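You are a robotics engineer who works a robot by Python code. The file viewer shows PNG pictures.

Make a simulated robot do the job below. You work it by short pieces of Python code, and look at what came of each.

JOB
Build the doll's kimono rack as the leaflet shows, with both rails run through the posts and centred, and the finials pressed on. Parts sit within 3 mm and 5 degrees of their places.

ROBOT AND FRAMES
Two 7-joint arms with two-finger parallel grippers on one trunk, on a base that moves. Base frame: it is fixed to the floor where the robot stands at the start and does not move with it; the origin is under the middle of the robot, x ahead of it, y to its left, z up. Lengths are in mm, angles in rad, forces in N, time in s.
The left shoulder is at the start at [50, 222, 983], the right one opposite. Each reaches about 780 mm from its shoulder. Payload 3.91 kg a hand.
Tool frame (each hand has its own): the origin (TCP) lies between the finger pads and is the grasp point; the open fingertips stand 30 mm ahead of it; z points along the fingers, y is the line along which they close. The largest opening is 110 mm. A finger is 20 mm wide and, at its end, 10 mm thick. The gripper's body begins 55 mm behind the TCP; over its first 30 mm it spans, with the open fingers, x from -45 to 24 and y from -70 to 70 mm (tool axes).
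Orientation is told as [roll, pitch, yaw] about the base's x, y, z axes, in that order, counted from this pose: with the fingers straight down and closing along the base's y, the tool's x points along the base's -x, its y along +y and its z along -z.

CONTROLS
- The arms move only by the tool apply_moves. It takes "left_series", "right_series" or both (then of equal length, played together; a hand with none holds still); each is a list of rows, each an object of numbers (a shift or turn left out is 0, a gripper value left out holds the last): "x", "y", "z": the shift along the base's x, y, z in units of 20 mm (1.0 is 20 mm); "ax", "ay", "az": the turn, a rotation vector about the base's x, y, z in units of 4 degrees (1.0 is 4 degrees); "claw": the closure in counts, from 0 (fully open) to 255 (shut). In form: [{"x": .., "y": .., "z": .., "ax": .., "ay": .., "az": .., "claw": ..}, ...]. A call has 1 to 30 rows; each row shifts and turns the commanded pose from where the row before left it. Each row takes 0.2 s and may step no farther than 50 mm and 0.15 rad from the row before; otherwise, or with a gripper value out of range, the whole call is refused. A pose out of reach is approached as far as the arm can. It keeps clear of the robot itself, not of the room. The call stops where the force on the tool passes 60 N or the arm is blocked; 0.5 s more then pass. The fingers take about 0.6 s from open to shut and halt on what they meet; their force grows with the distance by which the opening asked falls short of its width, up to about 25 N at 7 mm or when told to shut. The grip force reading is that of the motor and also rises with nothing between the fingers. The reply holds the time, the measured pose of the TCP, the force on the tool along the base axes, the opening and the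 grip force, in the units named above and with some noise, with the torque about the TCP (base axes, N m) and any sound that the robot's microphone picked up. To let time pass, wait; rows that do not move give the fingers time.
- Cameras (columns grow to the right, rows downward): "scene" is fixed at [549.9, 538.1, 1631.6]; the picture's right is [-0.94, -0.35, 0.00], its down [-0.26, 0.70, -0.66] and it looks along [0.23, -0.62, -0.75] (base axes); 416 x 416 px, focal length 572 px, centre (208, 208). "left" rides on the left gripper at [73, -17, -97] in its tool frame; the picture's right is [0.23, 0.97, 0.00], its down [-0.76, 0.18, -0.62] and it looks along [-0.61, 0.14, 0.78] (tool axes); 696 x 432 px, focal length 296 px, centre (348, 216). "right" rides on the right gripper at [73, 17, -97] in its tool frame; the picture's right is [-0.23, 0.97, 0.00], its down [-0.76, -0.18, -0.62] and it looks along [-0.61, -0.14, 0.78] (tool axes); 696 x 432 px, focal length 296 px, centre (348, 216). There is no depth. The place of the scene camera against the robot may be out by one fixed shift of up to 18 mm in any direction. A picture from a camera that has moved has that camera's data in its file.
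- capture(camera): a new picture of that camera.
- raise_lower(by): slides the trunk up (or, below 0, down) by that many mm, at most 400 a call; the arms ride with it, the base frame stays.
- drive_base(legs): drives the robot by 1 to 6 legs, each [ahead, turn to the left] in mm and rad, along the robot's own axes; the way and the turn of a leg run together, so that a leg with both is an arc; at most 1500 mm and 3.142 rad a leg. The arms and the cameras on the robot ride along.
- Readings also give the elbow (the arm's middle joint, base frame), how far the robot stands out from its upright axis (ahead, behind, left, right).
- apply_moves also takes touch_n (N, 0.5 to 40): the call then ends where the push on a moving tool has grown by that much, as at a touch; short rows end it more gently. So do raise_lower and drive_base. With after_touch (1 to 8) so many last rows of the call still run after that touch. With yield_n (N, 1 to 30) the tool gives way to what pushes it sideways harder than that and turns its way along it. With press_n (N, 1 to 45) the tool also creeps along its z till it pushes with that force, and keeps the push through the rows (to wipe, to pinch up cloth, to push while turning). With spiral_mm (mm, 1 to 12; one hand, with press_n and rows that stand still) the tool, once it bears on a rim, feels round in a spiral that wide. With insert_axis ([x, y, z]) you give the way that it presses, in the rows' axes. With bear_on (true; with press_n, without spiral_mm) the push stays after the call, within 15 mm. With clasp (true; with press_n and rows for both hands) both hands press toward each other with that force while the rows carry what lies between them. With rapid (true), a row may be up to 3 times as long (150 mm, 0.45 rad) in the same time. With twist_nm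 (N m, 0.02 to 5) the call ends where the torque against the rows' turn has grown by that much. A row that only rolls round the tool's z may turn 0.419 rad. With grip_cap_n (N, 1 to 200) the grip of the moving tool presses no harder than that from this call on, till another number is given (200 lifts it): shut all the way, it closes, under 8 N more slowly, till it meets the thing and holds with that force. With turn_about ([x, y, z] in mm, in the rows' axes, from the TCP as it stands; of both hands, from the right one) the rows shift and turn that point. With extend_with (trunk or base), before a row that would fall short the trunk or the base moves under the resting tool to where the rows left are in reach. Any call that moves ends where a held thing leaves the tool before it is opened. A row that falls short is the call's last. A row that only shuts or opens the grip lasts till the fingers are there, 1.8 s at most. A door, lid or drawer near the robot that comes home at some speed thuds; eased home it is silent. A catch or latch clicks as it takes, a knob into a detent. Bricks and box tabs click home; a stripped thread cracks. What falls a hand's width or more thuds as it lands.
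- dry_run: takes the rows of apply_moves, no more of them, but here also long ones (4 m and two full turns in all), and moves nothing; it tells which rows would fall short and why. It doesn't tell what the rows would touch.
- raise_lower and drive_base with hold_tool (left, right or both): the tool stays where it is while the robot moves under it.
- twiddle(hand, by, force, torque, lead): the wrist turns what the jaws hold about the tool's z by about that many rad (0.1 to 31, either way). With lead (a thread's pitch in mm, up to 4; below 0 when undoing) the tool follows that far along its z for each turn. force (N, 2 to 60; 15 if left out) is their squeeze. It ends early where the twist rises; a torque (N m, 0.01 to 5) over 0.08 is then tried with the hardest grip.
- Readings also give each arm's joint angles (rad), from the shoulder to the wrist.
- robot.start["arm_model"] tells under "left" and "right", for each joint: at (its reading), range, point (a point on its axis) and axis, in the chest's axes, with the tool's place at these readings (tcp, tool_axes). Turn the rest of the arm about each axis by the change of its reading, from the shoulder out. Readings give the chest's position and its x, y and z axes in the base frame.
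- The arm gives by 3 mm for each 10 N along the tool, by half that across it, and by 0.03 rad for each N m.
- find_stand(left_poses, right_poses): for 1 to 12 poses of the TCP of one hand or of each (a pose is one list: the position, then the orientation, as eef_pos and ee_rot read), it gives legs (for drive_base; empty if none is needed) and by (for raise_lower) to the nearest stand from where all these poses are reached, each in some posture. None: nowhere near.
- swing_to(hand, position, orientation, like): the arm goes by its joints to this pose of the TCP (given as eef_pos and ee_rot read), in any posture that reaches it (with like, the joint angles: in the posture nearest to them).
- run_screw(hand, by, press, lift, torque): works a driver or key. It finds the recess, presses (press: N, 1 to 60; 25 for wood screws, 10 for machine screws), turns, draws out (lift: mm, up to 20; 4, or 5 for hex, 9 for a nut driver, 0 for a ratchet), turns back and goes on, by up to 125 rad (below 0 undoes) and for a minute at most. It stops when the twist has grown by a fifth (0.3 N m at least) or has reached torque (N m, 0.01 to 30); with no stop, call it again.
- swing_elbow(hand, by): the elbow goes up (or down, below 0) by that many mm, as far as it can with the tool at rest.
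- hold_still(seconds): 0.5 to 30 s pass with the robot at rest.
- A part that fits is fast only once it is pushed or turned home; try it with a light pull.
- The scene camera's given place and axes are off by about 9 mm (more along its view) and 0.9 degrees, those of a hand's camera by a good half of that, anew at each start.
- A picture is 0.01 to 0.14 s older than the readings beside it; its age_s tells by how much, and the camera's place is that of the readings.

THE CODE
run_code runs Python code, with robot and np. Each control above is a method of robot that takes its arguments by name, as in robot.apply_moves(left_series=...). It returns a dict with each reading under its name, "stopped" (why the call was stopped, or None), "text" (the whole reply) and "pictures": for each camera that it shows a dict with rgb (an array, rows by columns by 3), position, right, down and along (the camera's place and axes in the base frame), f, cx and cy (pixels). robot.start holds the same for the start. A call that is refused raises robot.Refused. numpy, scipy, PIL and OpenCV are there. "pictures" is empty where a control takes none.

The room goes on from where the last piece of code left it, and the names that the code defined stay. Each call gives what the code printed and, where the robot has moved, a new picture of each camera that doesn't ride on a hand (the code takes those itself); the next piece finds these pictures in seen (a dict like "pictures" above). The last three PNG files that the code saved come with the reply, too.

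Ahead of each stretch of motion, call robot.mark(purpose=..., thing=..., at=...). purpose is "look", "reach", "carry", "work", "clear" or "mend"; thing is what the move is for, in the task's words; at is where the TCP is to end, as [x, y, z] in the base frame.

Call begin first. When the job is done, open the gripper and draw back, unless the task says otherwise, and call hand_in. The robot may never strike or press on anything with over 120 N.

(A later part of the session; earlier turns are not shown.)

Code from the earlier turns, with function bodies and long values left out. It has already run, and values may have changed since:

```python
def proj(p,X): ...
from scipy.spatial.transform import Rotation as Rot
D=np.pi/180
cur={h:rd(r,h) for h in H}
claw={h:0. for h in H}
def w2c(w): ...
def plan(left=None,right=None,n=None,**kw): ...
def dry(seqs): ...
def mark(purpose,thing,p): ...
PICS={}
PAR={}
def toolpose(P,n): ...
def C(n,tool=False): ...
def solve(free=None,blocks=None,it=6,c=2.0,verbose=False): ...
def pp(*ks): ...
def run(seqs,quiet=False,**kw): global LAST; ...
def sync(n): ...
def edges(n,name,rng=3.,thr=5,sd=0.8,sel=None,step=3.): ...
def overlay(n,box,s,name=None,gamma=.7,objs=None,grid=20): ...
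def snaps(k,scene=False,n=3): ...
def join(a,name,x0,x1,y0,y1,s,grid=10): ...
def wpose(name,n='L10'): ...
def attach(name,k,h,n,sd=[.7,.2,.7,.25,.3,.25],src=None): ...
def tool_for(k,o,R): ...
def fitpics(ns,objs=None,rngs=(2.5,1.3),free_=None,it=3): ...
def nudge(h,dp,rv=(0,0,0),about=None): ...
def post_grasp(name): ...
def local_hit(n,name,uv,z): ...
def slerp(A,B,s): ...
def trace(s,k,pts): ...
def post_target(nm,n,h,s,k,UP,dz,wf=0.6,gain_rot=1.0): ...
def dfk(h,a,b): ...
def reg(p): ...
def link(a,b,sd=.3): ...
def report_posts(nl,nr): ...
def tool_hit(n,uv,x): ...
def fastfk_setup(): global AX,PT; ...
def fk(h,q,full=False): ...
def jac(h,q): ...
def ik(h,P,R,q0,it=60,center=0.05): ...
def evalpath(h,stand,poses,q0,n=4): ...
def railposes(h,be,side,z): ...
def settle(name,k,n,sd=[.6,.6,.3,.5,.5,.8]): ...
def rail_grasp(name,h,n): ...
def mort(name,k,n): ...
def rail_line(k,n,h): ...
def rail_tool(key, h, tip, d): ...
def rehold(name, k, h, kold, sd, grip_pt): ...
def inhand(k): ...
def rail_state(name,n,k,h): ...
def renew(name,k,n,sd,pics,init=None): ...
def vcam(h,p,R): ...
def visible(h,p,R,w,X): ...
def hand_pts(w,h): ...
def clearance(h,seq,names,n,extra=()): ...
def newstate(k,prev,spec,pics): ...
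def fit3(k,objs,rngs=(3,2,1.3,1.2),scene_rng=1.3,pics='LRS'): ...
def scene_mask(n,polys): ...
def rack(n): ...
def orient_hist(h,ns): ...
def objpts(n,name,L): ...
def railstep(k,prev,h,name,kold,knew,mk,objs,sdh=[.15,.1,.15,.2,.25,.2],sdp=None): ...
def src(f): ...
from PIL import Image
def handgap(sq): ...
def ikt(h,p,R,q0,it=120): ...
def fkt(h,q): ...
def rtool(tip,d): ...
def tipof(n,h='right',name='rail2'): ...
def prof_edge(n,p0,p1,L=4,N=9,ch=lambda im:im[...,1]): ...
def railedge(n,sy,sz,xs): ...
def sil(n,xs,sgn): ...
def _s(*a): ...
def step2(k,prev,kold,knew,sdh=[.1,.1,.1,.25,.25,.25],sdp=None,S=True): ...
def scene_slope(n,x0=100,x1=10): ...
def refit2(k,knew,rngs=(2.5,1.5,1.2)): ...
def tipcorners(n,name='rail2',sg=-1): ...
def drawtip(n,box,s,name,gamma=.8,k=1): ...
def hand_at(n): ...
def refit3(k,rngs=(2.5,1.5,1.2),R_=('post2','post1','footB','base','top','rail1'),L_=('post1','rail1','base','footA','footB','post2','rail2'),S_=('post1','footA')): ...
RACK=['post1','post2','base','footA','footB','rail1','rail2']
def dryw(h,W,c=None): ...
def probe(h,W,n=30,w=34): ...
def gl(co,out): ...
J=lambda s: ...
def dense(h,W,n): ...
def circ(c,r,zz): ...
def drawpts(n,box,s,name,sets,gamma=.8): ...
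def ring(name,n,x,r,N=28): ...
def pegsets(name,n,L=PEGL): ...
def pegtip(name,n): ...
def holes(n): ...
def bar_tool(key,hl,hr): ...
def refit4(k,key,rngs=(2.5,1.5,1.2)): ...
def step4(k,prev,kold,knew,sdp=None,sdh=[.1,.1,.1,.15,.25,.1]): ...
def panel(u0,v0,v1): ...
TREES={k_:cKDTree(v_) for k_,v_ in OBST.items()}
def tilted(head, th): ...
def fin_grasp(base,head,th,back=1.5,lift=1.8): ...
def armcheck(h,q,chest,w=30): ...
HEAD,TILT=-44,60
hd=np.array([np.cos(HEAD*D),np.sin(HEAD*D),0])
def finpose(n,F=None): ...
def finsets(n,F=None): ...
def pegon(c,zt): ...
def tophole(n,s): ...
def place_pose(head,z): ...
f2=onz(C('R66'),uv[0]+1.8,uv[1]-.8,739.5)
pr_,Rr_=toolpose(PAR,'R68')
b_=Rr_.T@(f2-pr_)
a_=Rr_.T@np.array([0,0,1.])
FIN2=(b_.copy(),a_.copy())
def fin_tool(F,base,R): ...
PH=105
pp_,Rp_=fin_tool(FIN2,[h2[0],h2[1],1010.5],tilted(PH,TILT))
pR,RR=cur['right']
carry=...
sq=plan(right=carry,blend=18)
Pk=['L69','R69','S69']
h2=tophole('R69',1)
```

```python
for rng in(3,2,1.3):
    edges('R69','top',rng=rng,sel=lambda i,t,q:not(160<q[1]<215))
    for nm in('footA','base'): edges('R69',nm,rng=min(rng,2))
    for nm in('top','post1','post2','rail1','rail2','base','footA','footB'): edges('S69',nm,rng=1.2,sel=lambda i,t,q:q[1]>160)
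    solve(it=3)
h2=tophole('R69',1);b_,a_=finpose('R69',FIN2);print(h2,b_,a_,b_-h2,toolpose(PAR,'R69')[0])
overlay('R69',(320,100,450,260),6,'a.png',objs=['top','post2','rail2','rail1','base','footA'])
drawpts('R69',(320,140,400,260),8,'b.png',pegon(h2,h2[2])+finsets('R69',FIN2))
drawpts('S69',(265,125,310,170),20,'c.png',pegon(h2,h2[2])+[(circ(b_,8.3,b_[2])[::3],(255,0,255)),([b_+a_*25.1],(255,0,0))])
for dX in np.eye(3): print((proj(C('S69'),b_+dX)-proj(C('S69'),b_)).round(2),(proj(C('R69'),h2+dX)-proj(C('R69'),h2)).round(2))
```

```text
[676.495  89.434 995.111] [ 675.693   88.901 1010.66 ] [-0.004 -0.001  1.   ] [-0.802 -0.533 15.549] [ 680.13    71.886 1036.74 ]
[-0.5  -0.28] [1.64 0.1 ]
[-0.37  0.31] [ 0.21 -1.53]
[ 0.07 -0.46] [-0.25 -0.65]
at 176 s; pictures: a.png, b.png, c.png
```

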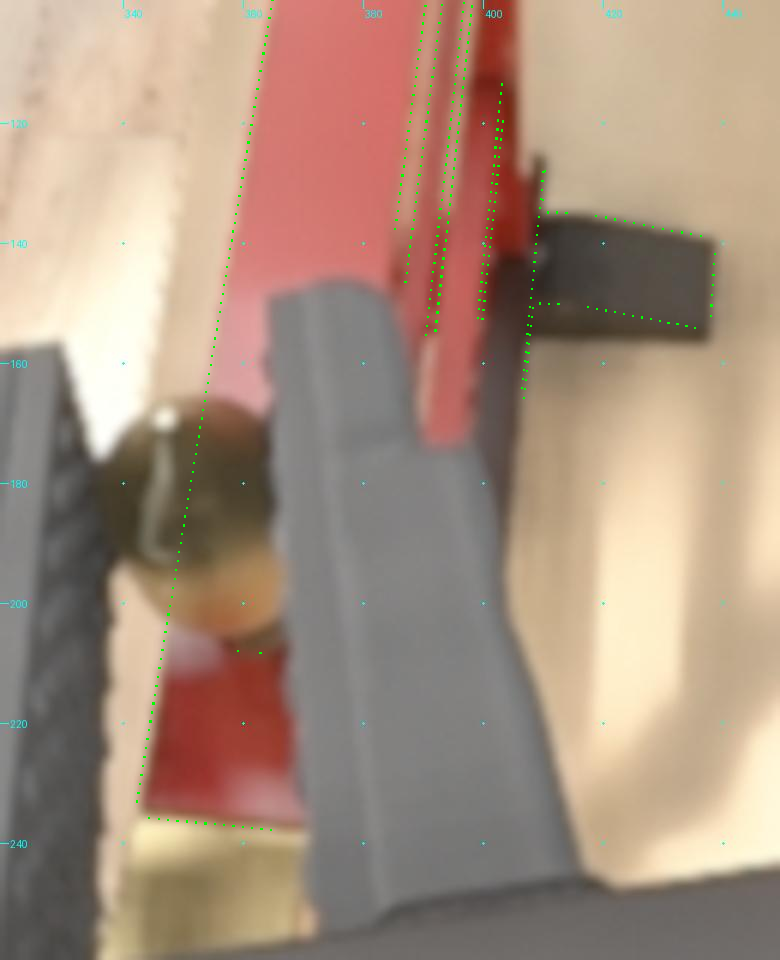

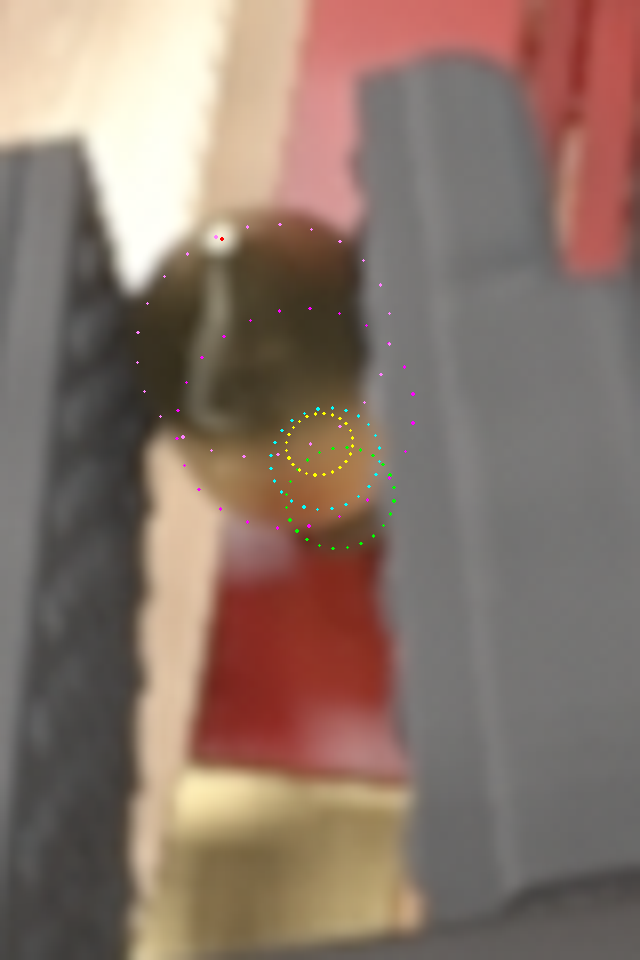

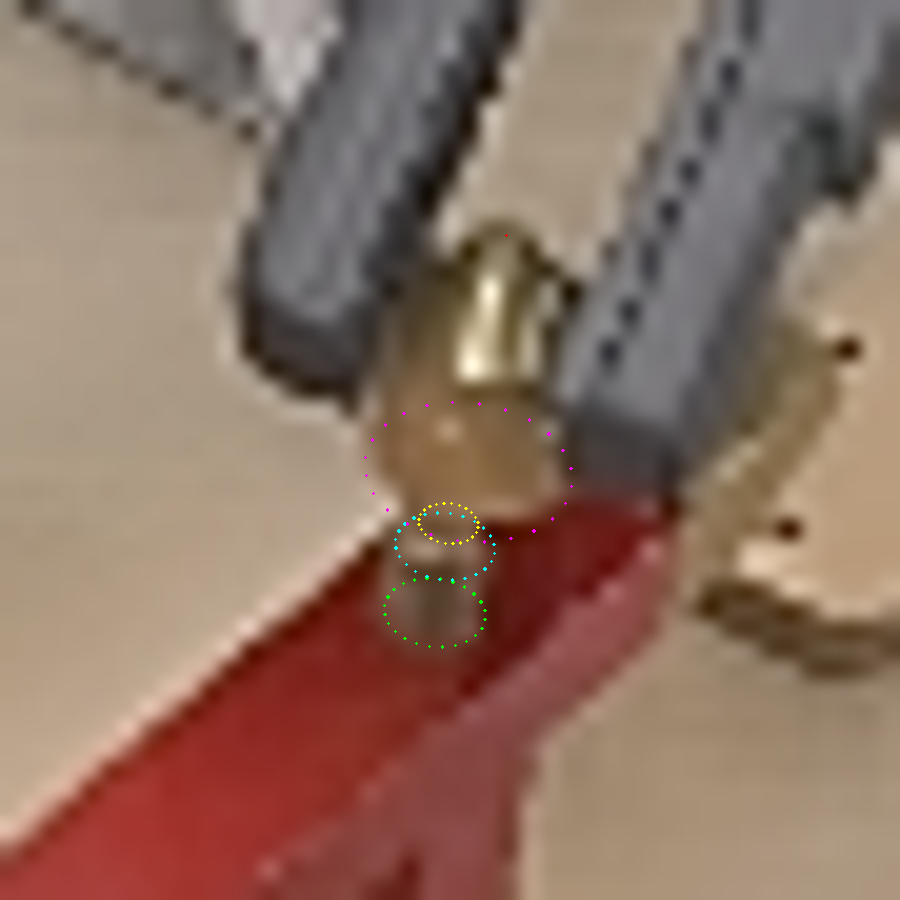

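```python
p,R=cur['right'];p1=p+[.9,.85,-2.5];tgt=p1+[0,0,-15]
mark('work','right finial onto its peg',tgt)
r=run({'right':[(p1+[0,0,-x],R,255) for x in(0,2,4.5,7,10,12.5,15)]},touch_n=4)
snaps(70,scene=True);link('R69','R70')
for rng in(2,1.3):
    for nm in('footA','base'): edges('R70',nm,rng=rng)
    solve(it=3)
b_,a_=finpose('R70',FIN2);print(b_,a_,toolpose(PAR,'R70')[0])
drawpts('R70',(320,140,400,260),8,'b.png',finsets('R70',FIN2))
drawpts('S70',(265,125,310,170),20,'c.png',[(circ(b_,8.3,b_[2])[::3],(255,0,255)),([b_+a_*25.1],(255,0,0))])
```

```text
t 177.9 stopped: None
 r p [ 682.8   73.  1020.9] dp [0.7 0.3 1.8] dR [ 0.14 -0.14 -0.04] F [ 0.3 -0.1  4.2] M [0.03 0.06 0.02] w 15.8 f 25.6 q [ 1.92  1.02 -1.54  2.11 -0.5   0.97 -0.88] el [ 585. -335. 1058.]
 chest z 997.5 ["right joints allow a turn about the tool's z of: [4.538, -2.793]", 'heard: snap']
[677.358  89.39  994.497] [-0.002 -0.002  1.   ] [ 681.81    72.338 1020.55 ]
at 178 s; pictures: scene, b.png, c.png
```

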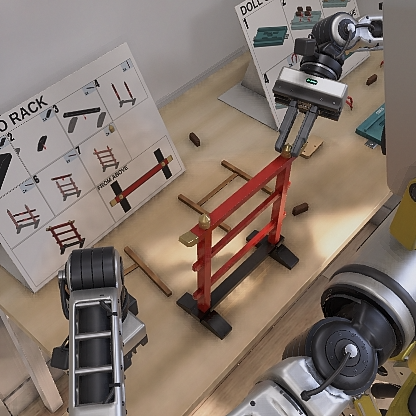

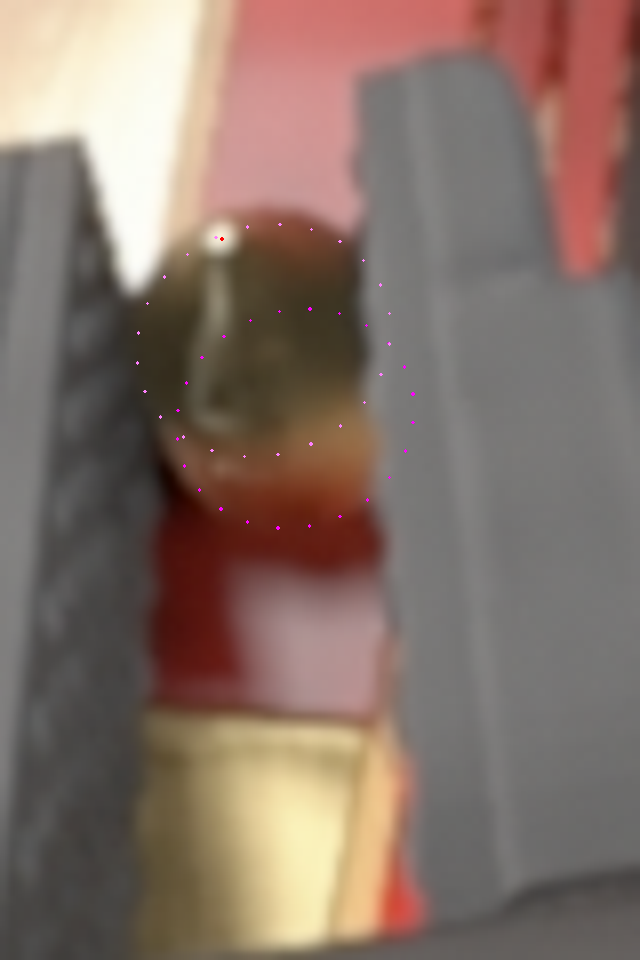

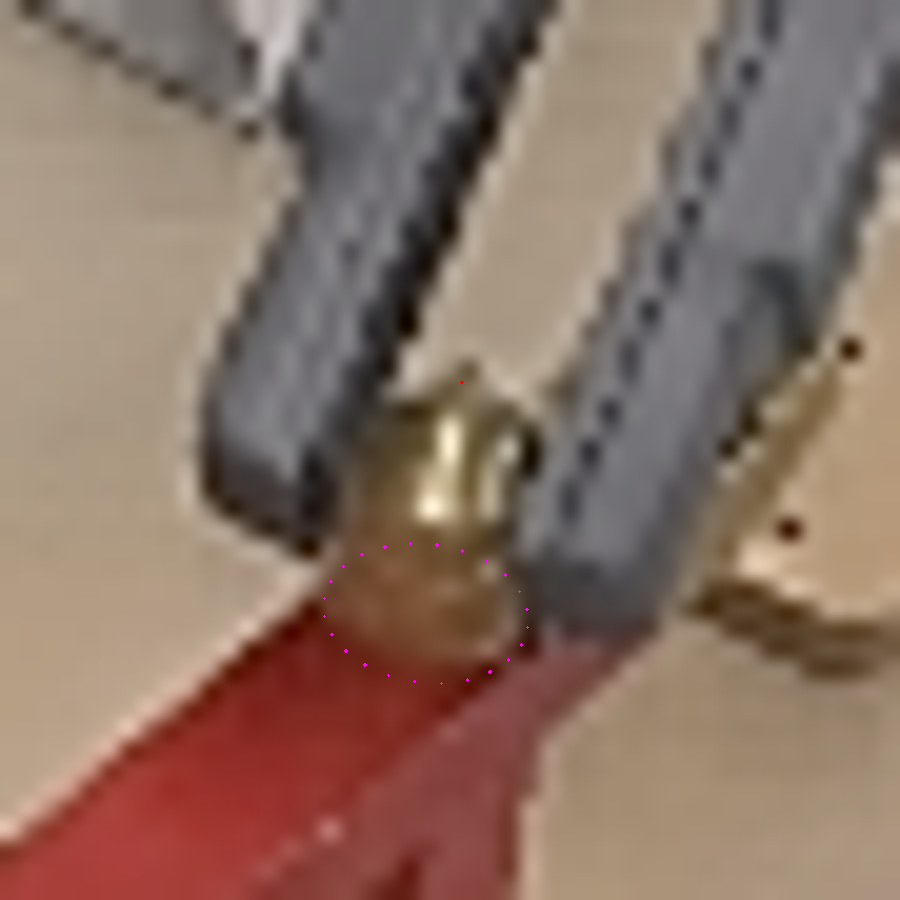

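```python
p,R=cur['right'];tgt=p+[0,0,-1.4]
mark('work','right finial, pressing it home',tgt)
r=run({'right':[(p+[0,0,-x],R,255) for x in(.7,1.4)]})
snaps(71,scene=True);link('R70','R71',.2)
for rng in(2,1.3):
    for nm in('footA','base'): edges('R71',nm,rng=rng)
    solve(it=3)
b_,a_=finpose('R71',FIN2);print(b_,a_,toolpose(PAR,'R71')[0])
I1=drawpts('R70',(320,140,400,260),8,None,finsets('R70',FIN2));I2=drawpts('R71',(320,140,400,260),8,None,finsets('R71',FIN2))
W=Image.new('RGB',(1280,960));W.paste(I1,(0,0));W.paste(I2,(640,0));W.save('b.png')
fs_=[(circ(tophole('S71',s),8.3,994.3)[::3],(255,0,255)) for s in(-1,1)]+[([np.r_[tophole('S71',s)[:2],994.3+25.1]],(255,0,0)) for s in(-1,1)]
I1=drawpts('S71',(270,135,302,170),20,None,fs_);I2=drawpts('S71',(188,203,220,238),20,None,fs_)
W=Image.new('RGB',(1280,700));W.paste(I1,(640,0));W.paste(I2,(0,0));W.save('c.png')
```

```text
t 178.5 stopped: None
 r p [ 682.8   73.  1020.9] dp [0.7 0.3 3.2] dR [ 0.37 -0.11 -0.15] F [-0.4  0.2  6.3] M [ 0.08  0.11 -0.01] w 15.9 f 25.4 q [ 1.92  1.02 -1.54  2.11 -0.5   0.97 -0.88] el [ 589. -334. 1057.]
 chest z 997.6 ["right joints allow a turn about the tool's z of: [4.538, -2.793]"]
[677.733  89.538 994.579] [-0.001 -0.007  1.   ] [ 682.226   72.361 1020.542]
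at 179 s; pictures: scene, b.png, c.png
```

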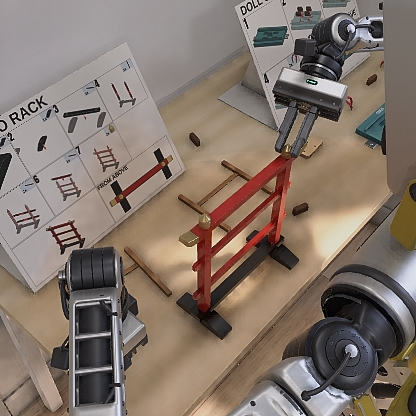

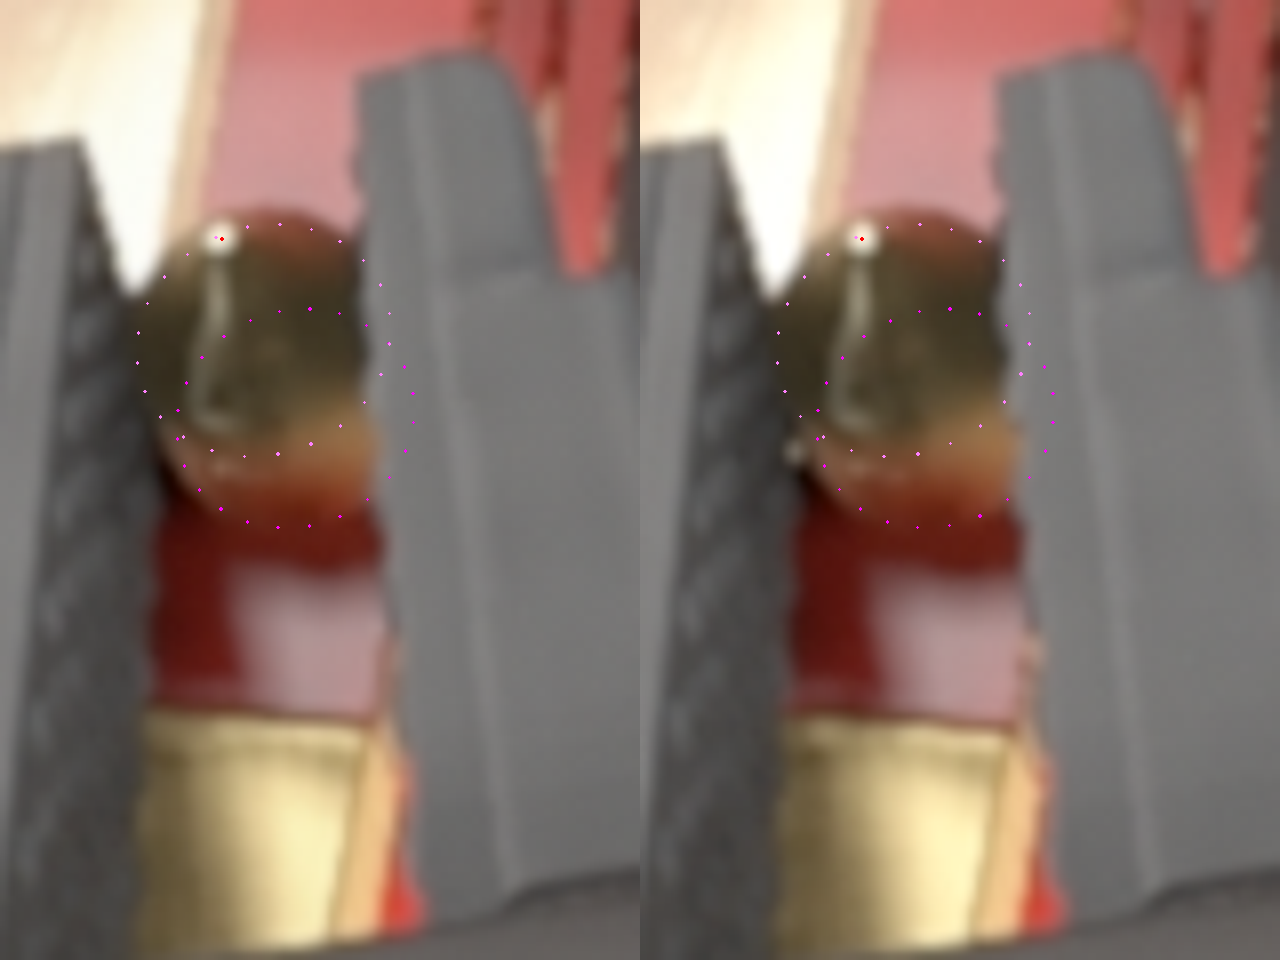

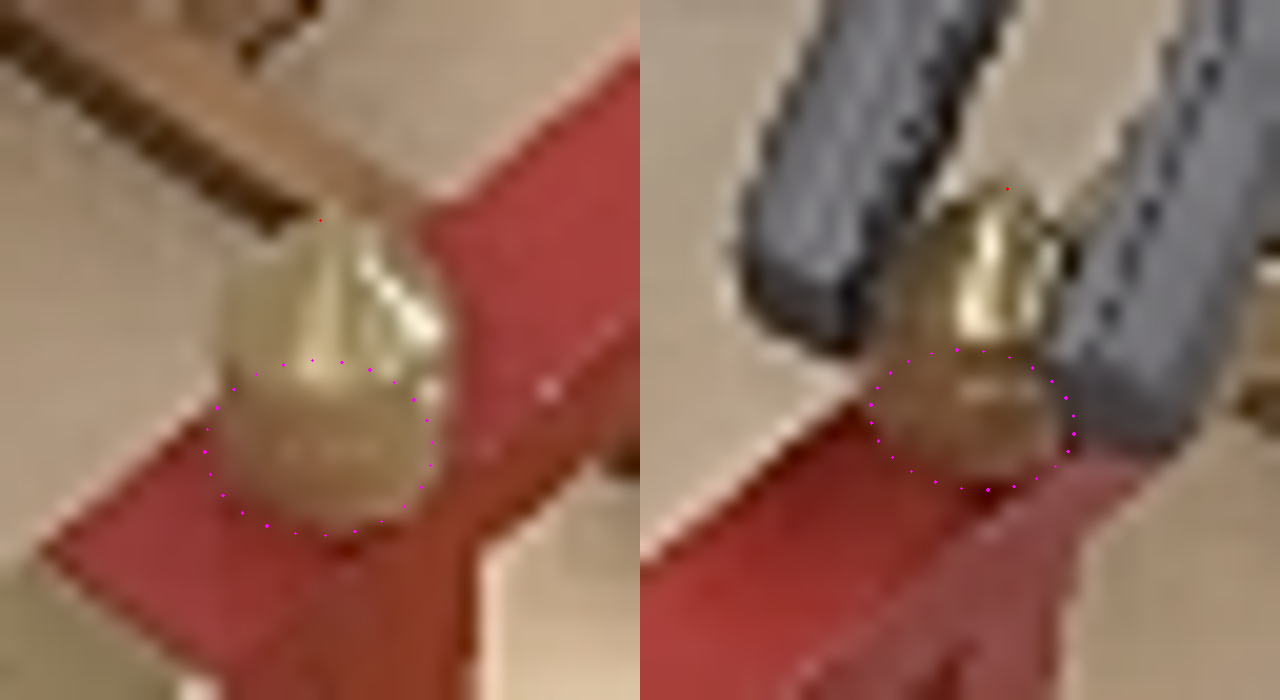

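```python
p,R=cur['right'];p1=p+[0,0,2.3];hp_=np.array([np.cos(PH*D),np.sin(PH*D),0])
away=np.array([775,-45,1045.])
s=[(p1,R,255),(p1,R,w2c(36))]
cur_s=cur['right'];cur['right']=(p1,R);c0=claw['right'];claw['right']=w2c(36)
s+=plan(right=[(p1-hp_*22+[0,0,32],R,44),(away,tilted(118,TILT),64)],blend=14)['right'];cur['right']=cur_s;claw['right']=c0
print(clearance('right',s,RACK+['top'],'S71'),visible('right',away,tilted(118,TILT),64,[[676.5,64,912],[676.5,64,832],[676.5,88,1000],[676.5,75,770]]));dry({'right':s})
mark('clear','right finial',away)
r=run({'right':s})
snaps(72,scene=True)
Image.fromarray(PICS['R72']['rgb']).resize((1392,864),Image.LANCZOS).save('b.png')
Image.fromarray(PICS['S72']['rgb']).resize((1248,1248),Image.LANCZOS).save('a.png')
```

```text
[ 0.  8. 11. 23. 31. 34. 53. 77. 93. 99.] ([[326.0, 134.0], [342.0, 171.0], [308.0, 45.0], [354.0, 184.0]], [True, True, True, True])
10 rows; dry: every row is in reach
t 181.0 stopped: None
 r p [ 774.   -47.1 1046.3] dp [-1.  -2.1  1.3] dR [-0.01 -0.37 -0.34] F [-0.2  0.2  0.1] M [-0.    0.01 -0.01] w 64.5 f 0.1 q [ 1.85  0.94 -1.51  1.47 -0.38  1.66 -1.27] el [ 606. -320. 1052.]
 chest z 998.0 ["right joints allow a turn about the tool's z of: [4.712, -1.92]"]
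at 181 s; pictures: scene, b.png, a.png
```

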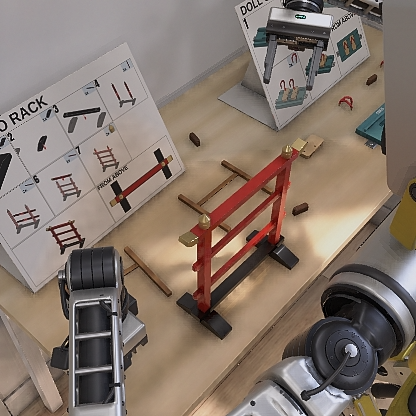

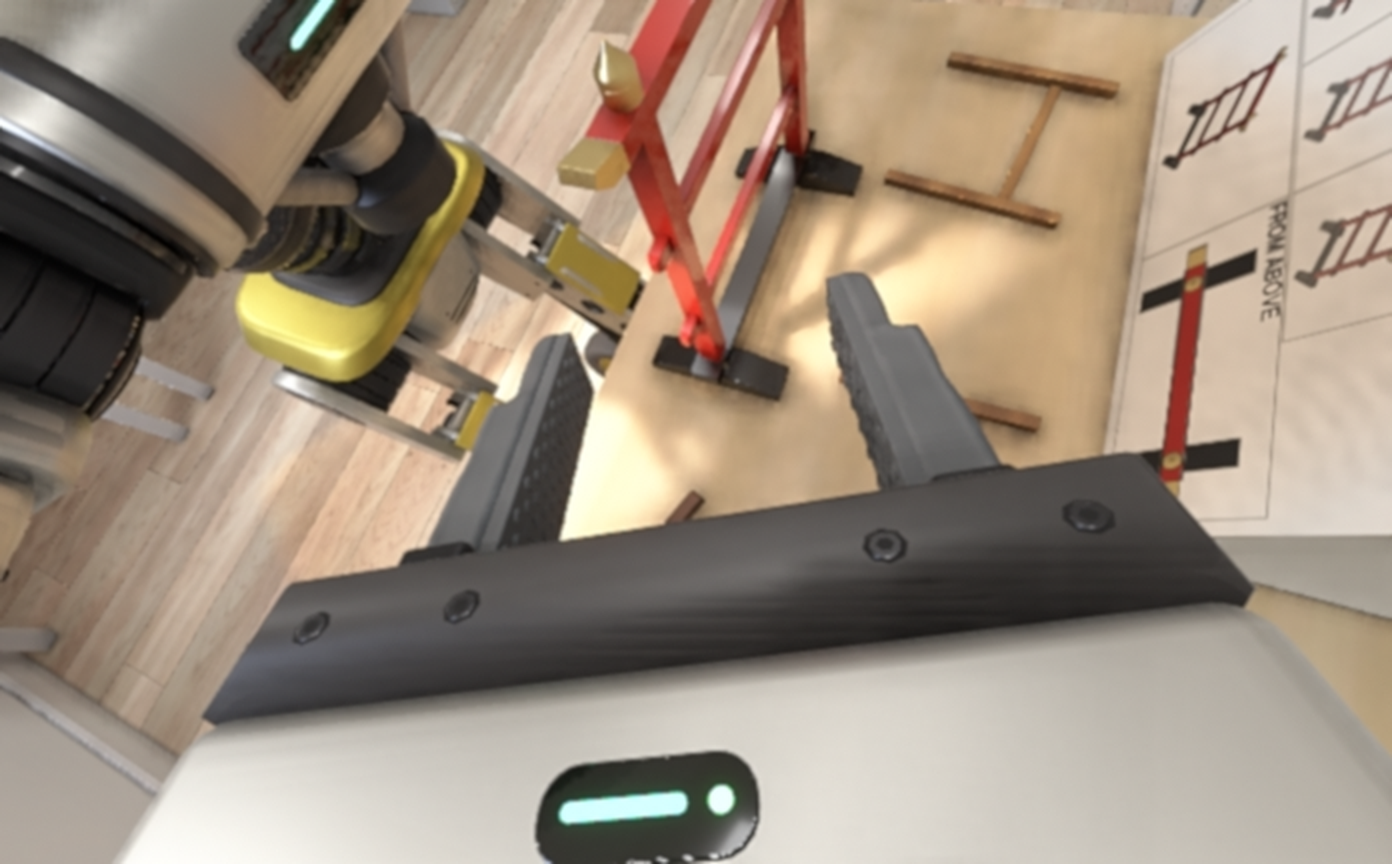

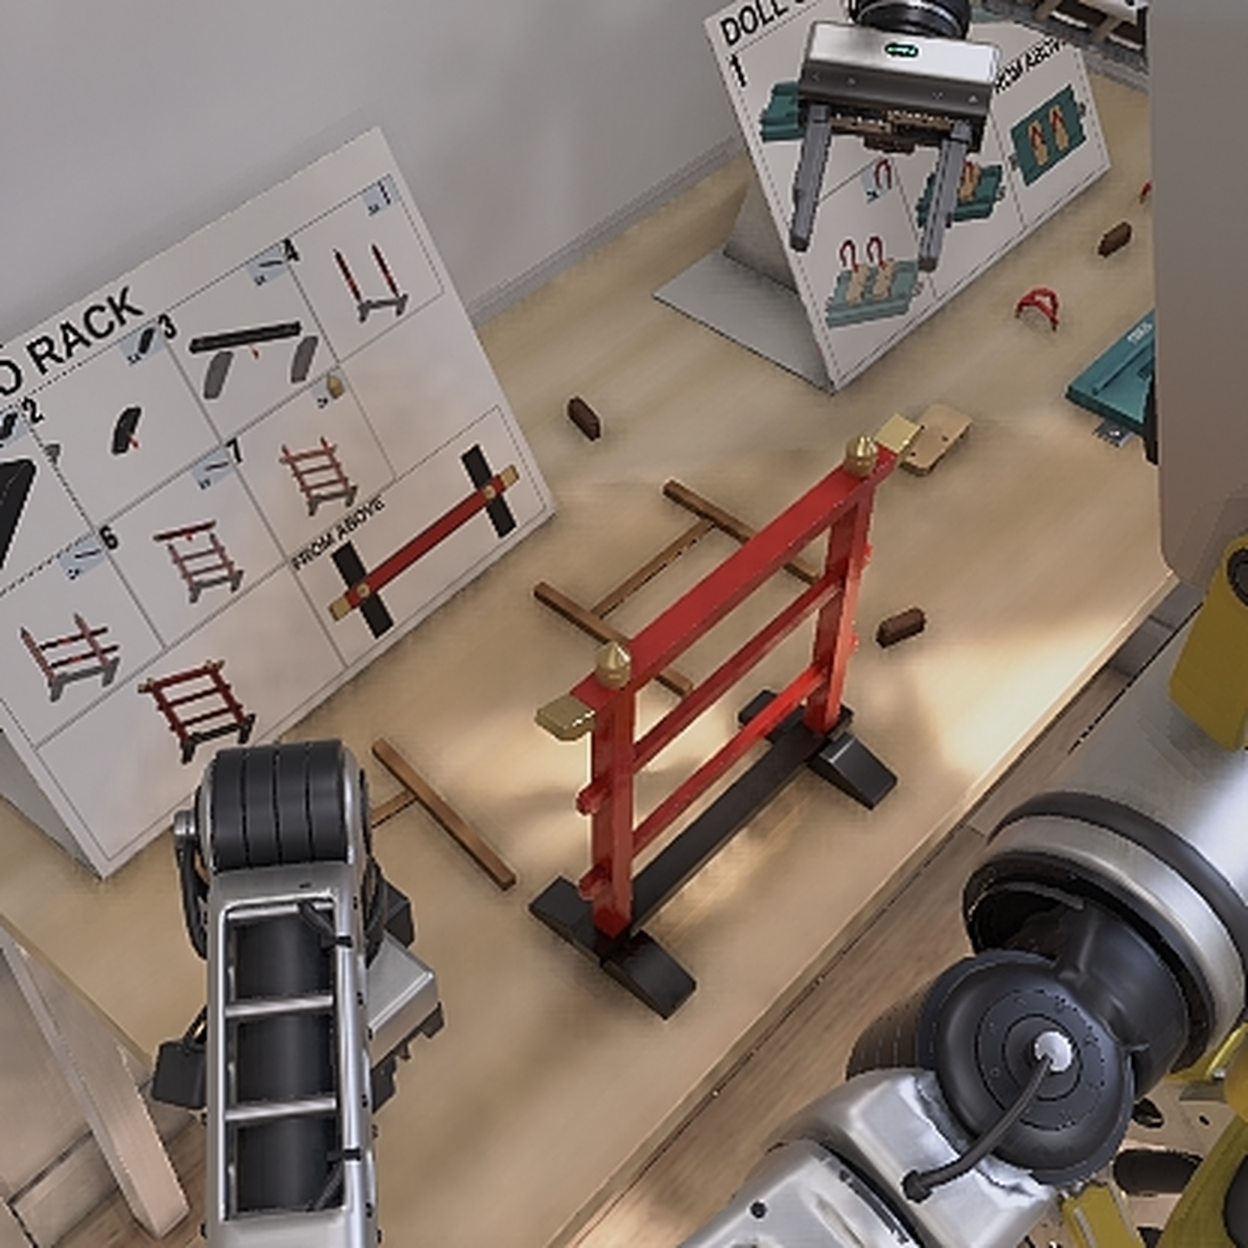

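```python
Pk=['L72','R72','S72'];link('R71','R72')
newstate(72,'S65',dict(post1=[.3,.5,.3,1,1,.5],post2=[.3,.5,.3,1,1,.5],rail1=[.4,3,.5,.4,.2,.2],rail2=[.4,3,.5,.4,.2,.2],top=[1.5,2,.6,.3,.4,.5]),Pk)
for rng in(2.5,1.5,1.2):
    for nm in('top','post1','post2','rail1','rail2','base','footA','footB'):
        edges('S72',nm,rng=min(rng,1.3));edges('R72',nm,rng=rng)
    solve(it=3)
rack('S72')
for nm in('top','rail1','rail2'): print(nm,wpose(nm,'S72')[0].round(2));pp(nm+'_72')
def endsets(n,dv=0):
    out=[]
    for nm in('rail1','rail2'):
        for sg in(-1,1):
            A,B=tipcorners(n,nm,sg);out+=[(A+[0,dv,0],(0,255,0)),(B+[0,dv,0],(0,255,255))]
    return out
drawpts('R72',(310,105,375,190),14,'a.png',endsets('R72'))
I1=drawpts('S72',(186,250,216,305),18,None,endsets('S72'));I2=drawpts('S72',(270,172,300,227),18,None,endsets('S72'))
W=Image.new('RGB',(1080,990));W.paste(I1,(0,0));W.paste(I2,(540,0));W.save('b.png')
overlay('R72',(270,0,450,210),5,'c.png',objs=['top','post1','post2','rail1','rail2','base','footA','footB'])
for n in('R72','S72'): print((proj(C(n),np.array([676.5,65,912.]))-proj(C(n),np.array([676.5,64,912.]))).round(2))
```

```text
post1 base [678.01 288.81 772.24] top [677.89 289.1  982.24] lean u,v (deg) [-0.03  0.08] yaw -1.1
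post2 base [676.64  89.78 771.86] top [675.81  91.27 981.85] lean u,v (deg) [-0.23  0.4 ] yaw 0.3
bar holes [677.83 288.88 765.84] [676.71  88.88 766.01] feet [678.1  288.53 759.56] [676.87  89.03 759.7 ]
top [677.58 189.65 988.54]
top_72 [677.58 189.65 988.54   0.05  -0.02   0.14] +- [0.29 0.44 0.34 0.2  0.39 0.18]
rail1 [677.27 189.3  831.71]
rail1_72 [677.27 189.3  831.71  -0.29  -0.01  -0.13] +- [0.21 0.63 0.37 0.3  0.2  0.14]
rail2 [677.2  189.95 912.08]
rail2_72 [677.2  189.95 912.08  -0.07  -0.    -0.07] +- [0.21 0.51 0.33 0.26 0.2  0.14]
[ 0.35 -0.78]
[-0.34  0.3 ]
at 181 s; pictures: a.png, b.png, c.png
```

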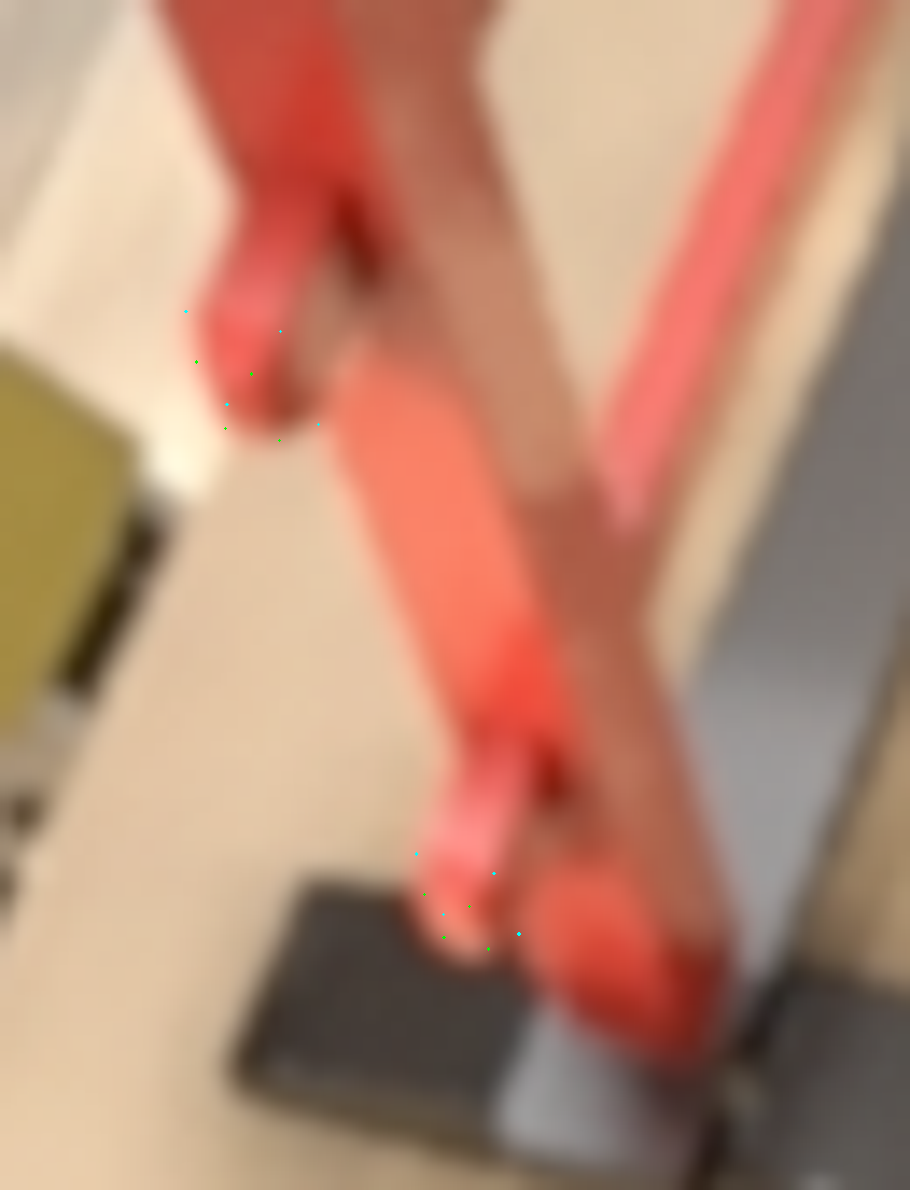

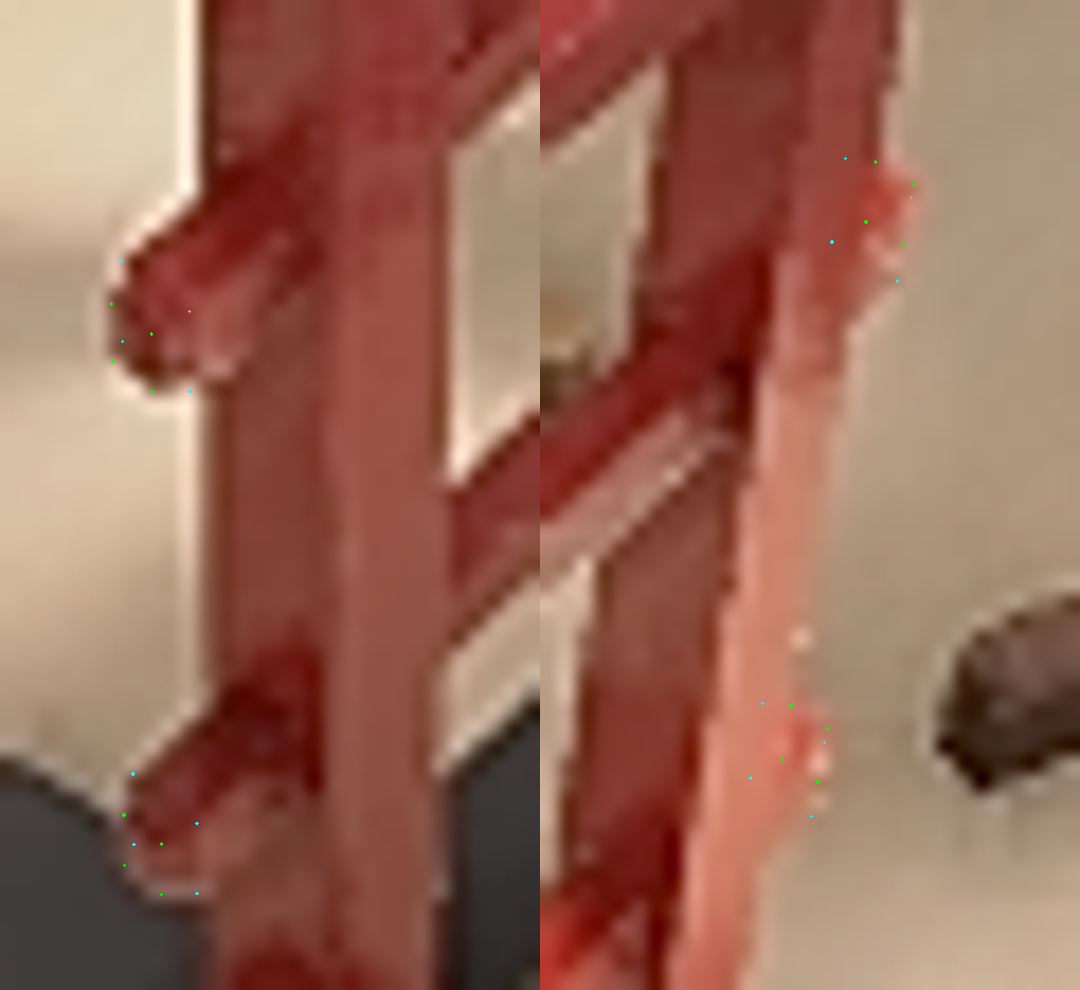

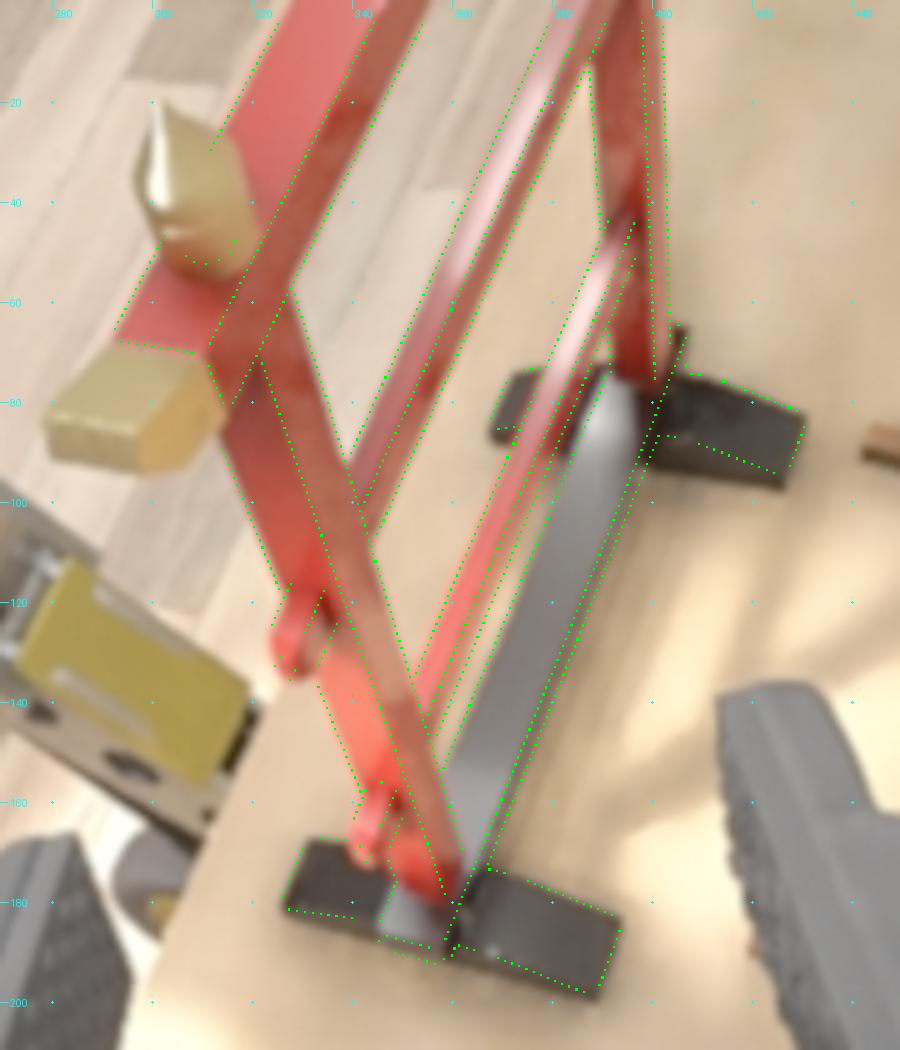

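Request:
hand_in()

```text
Handed in.
```

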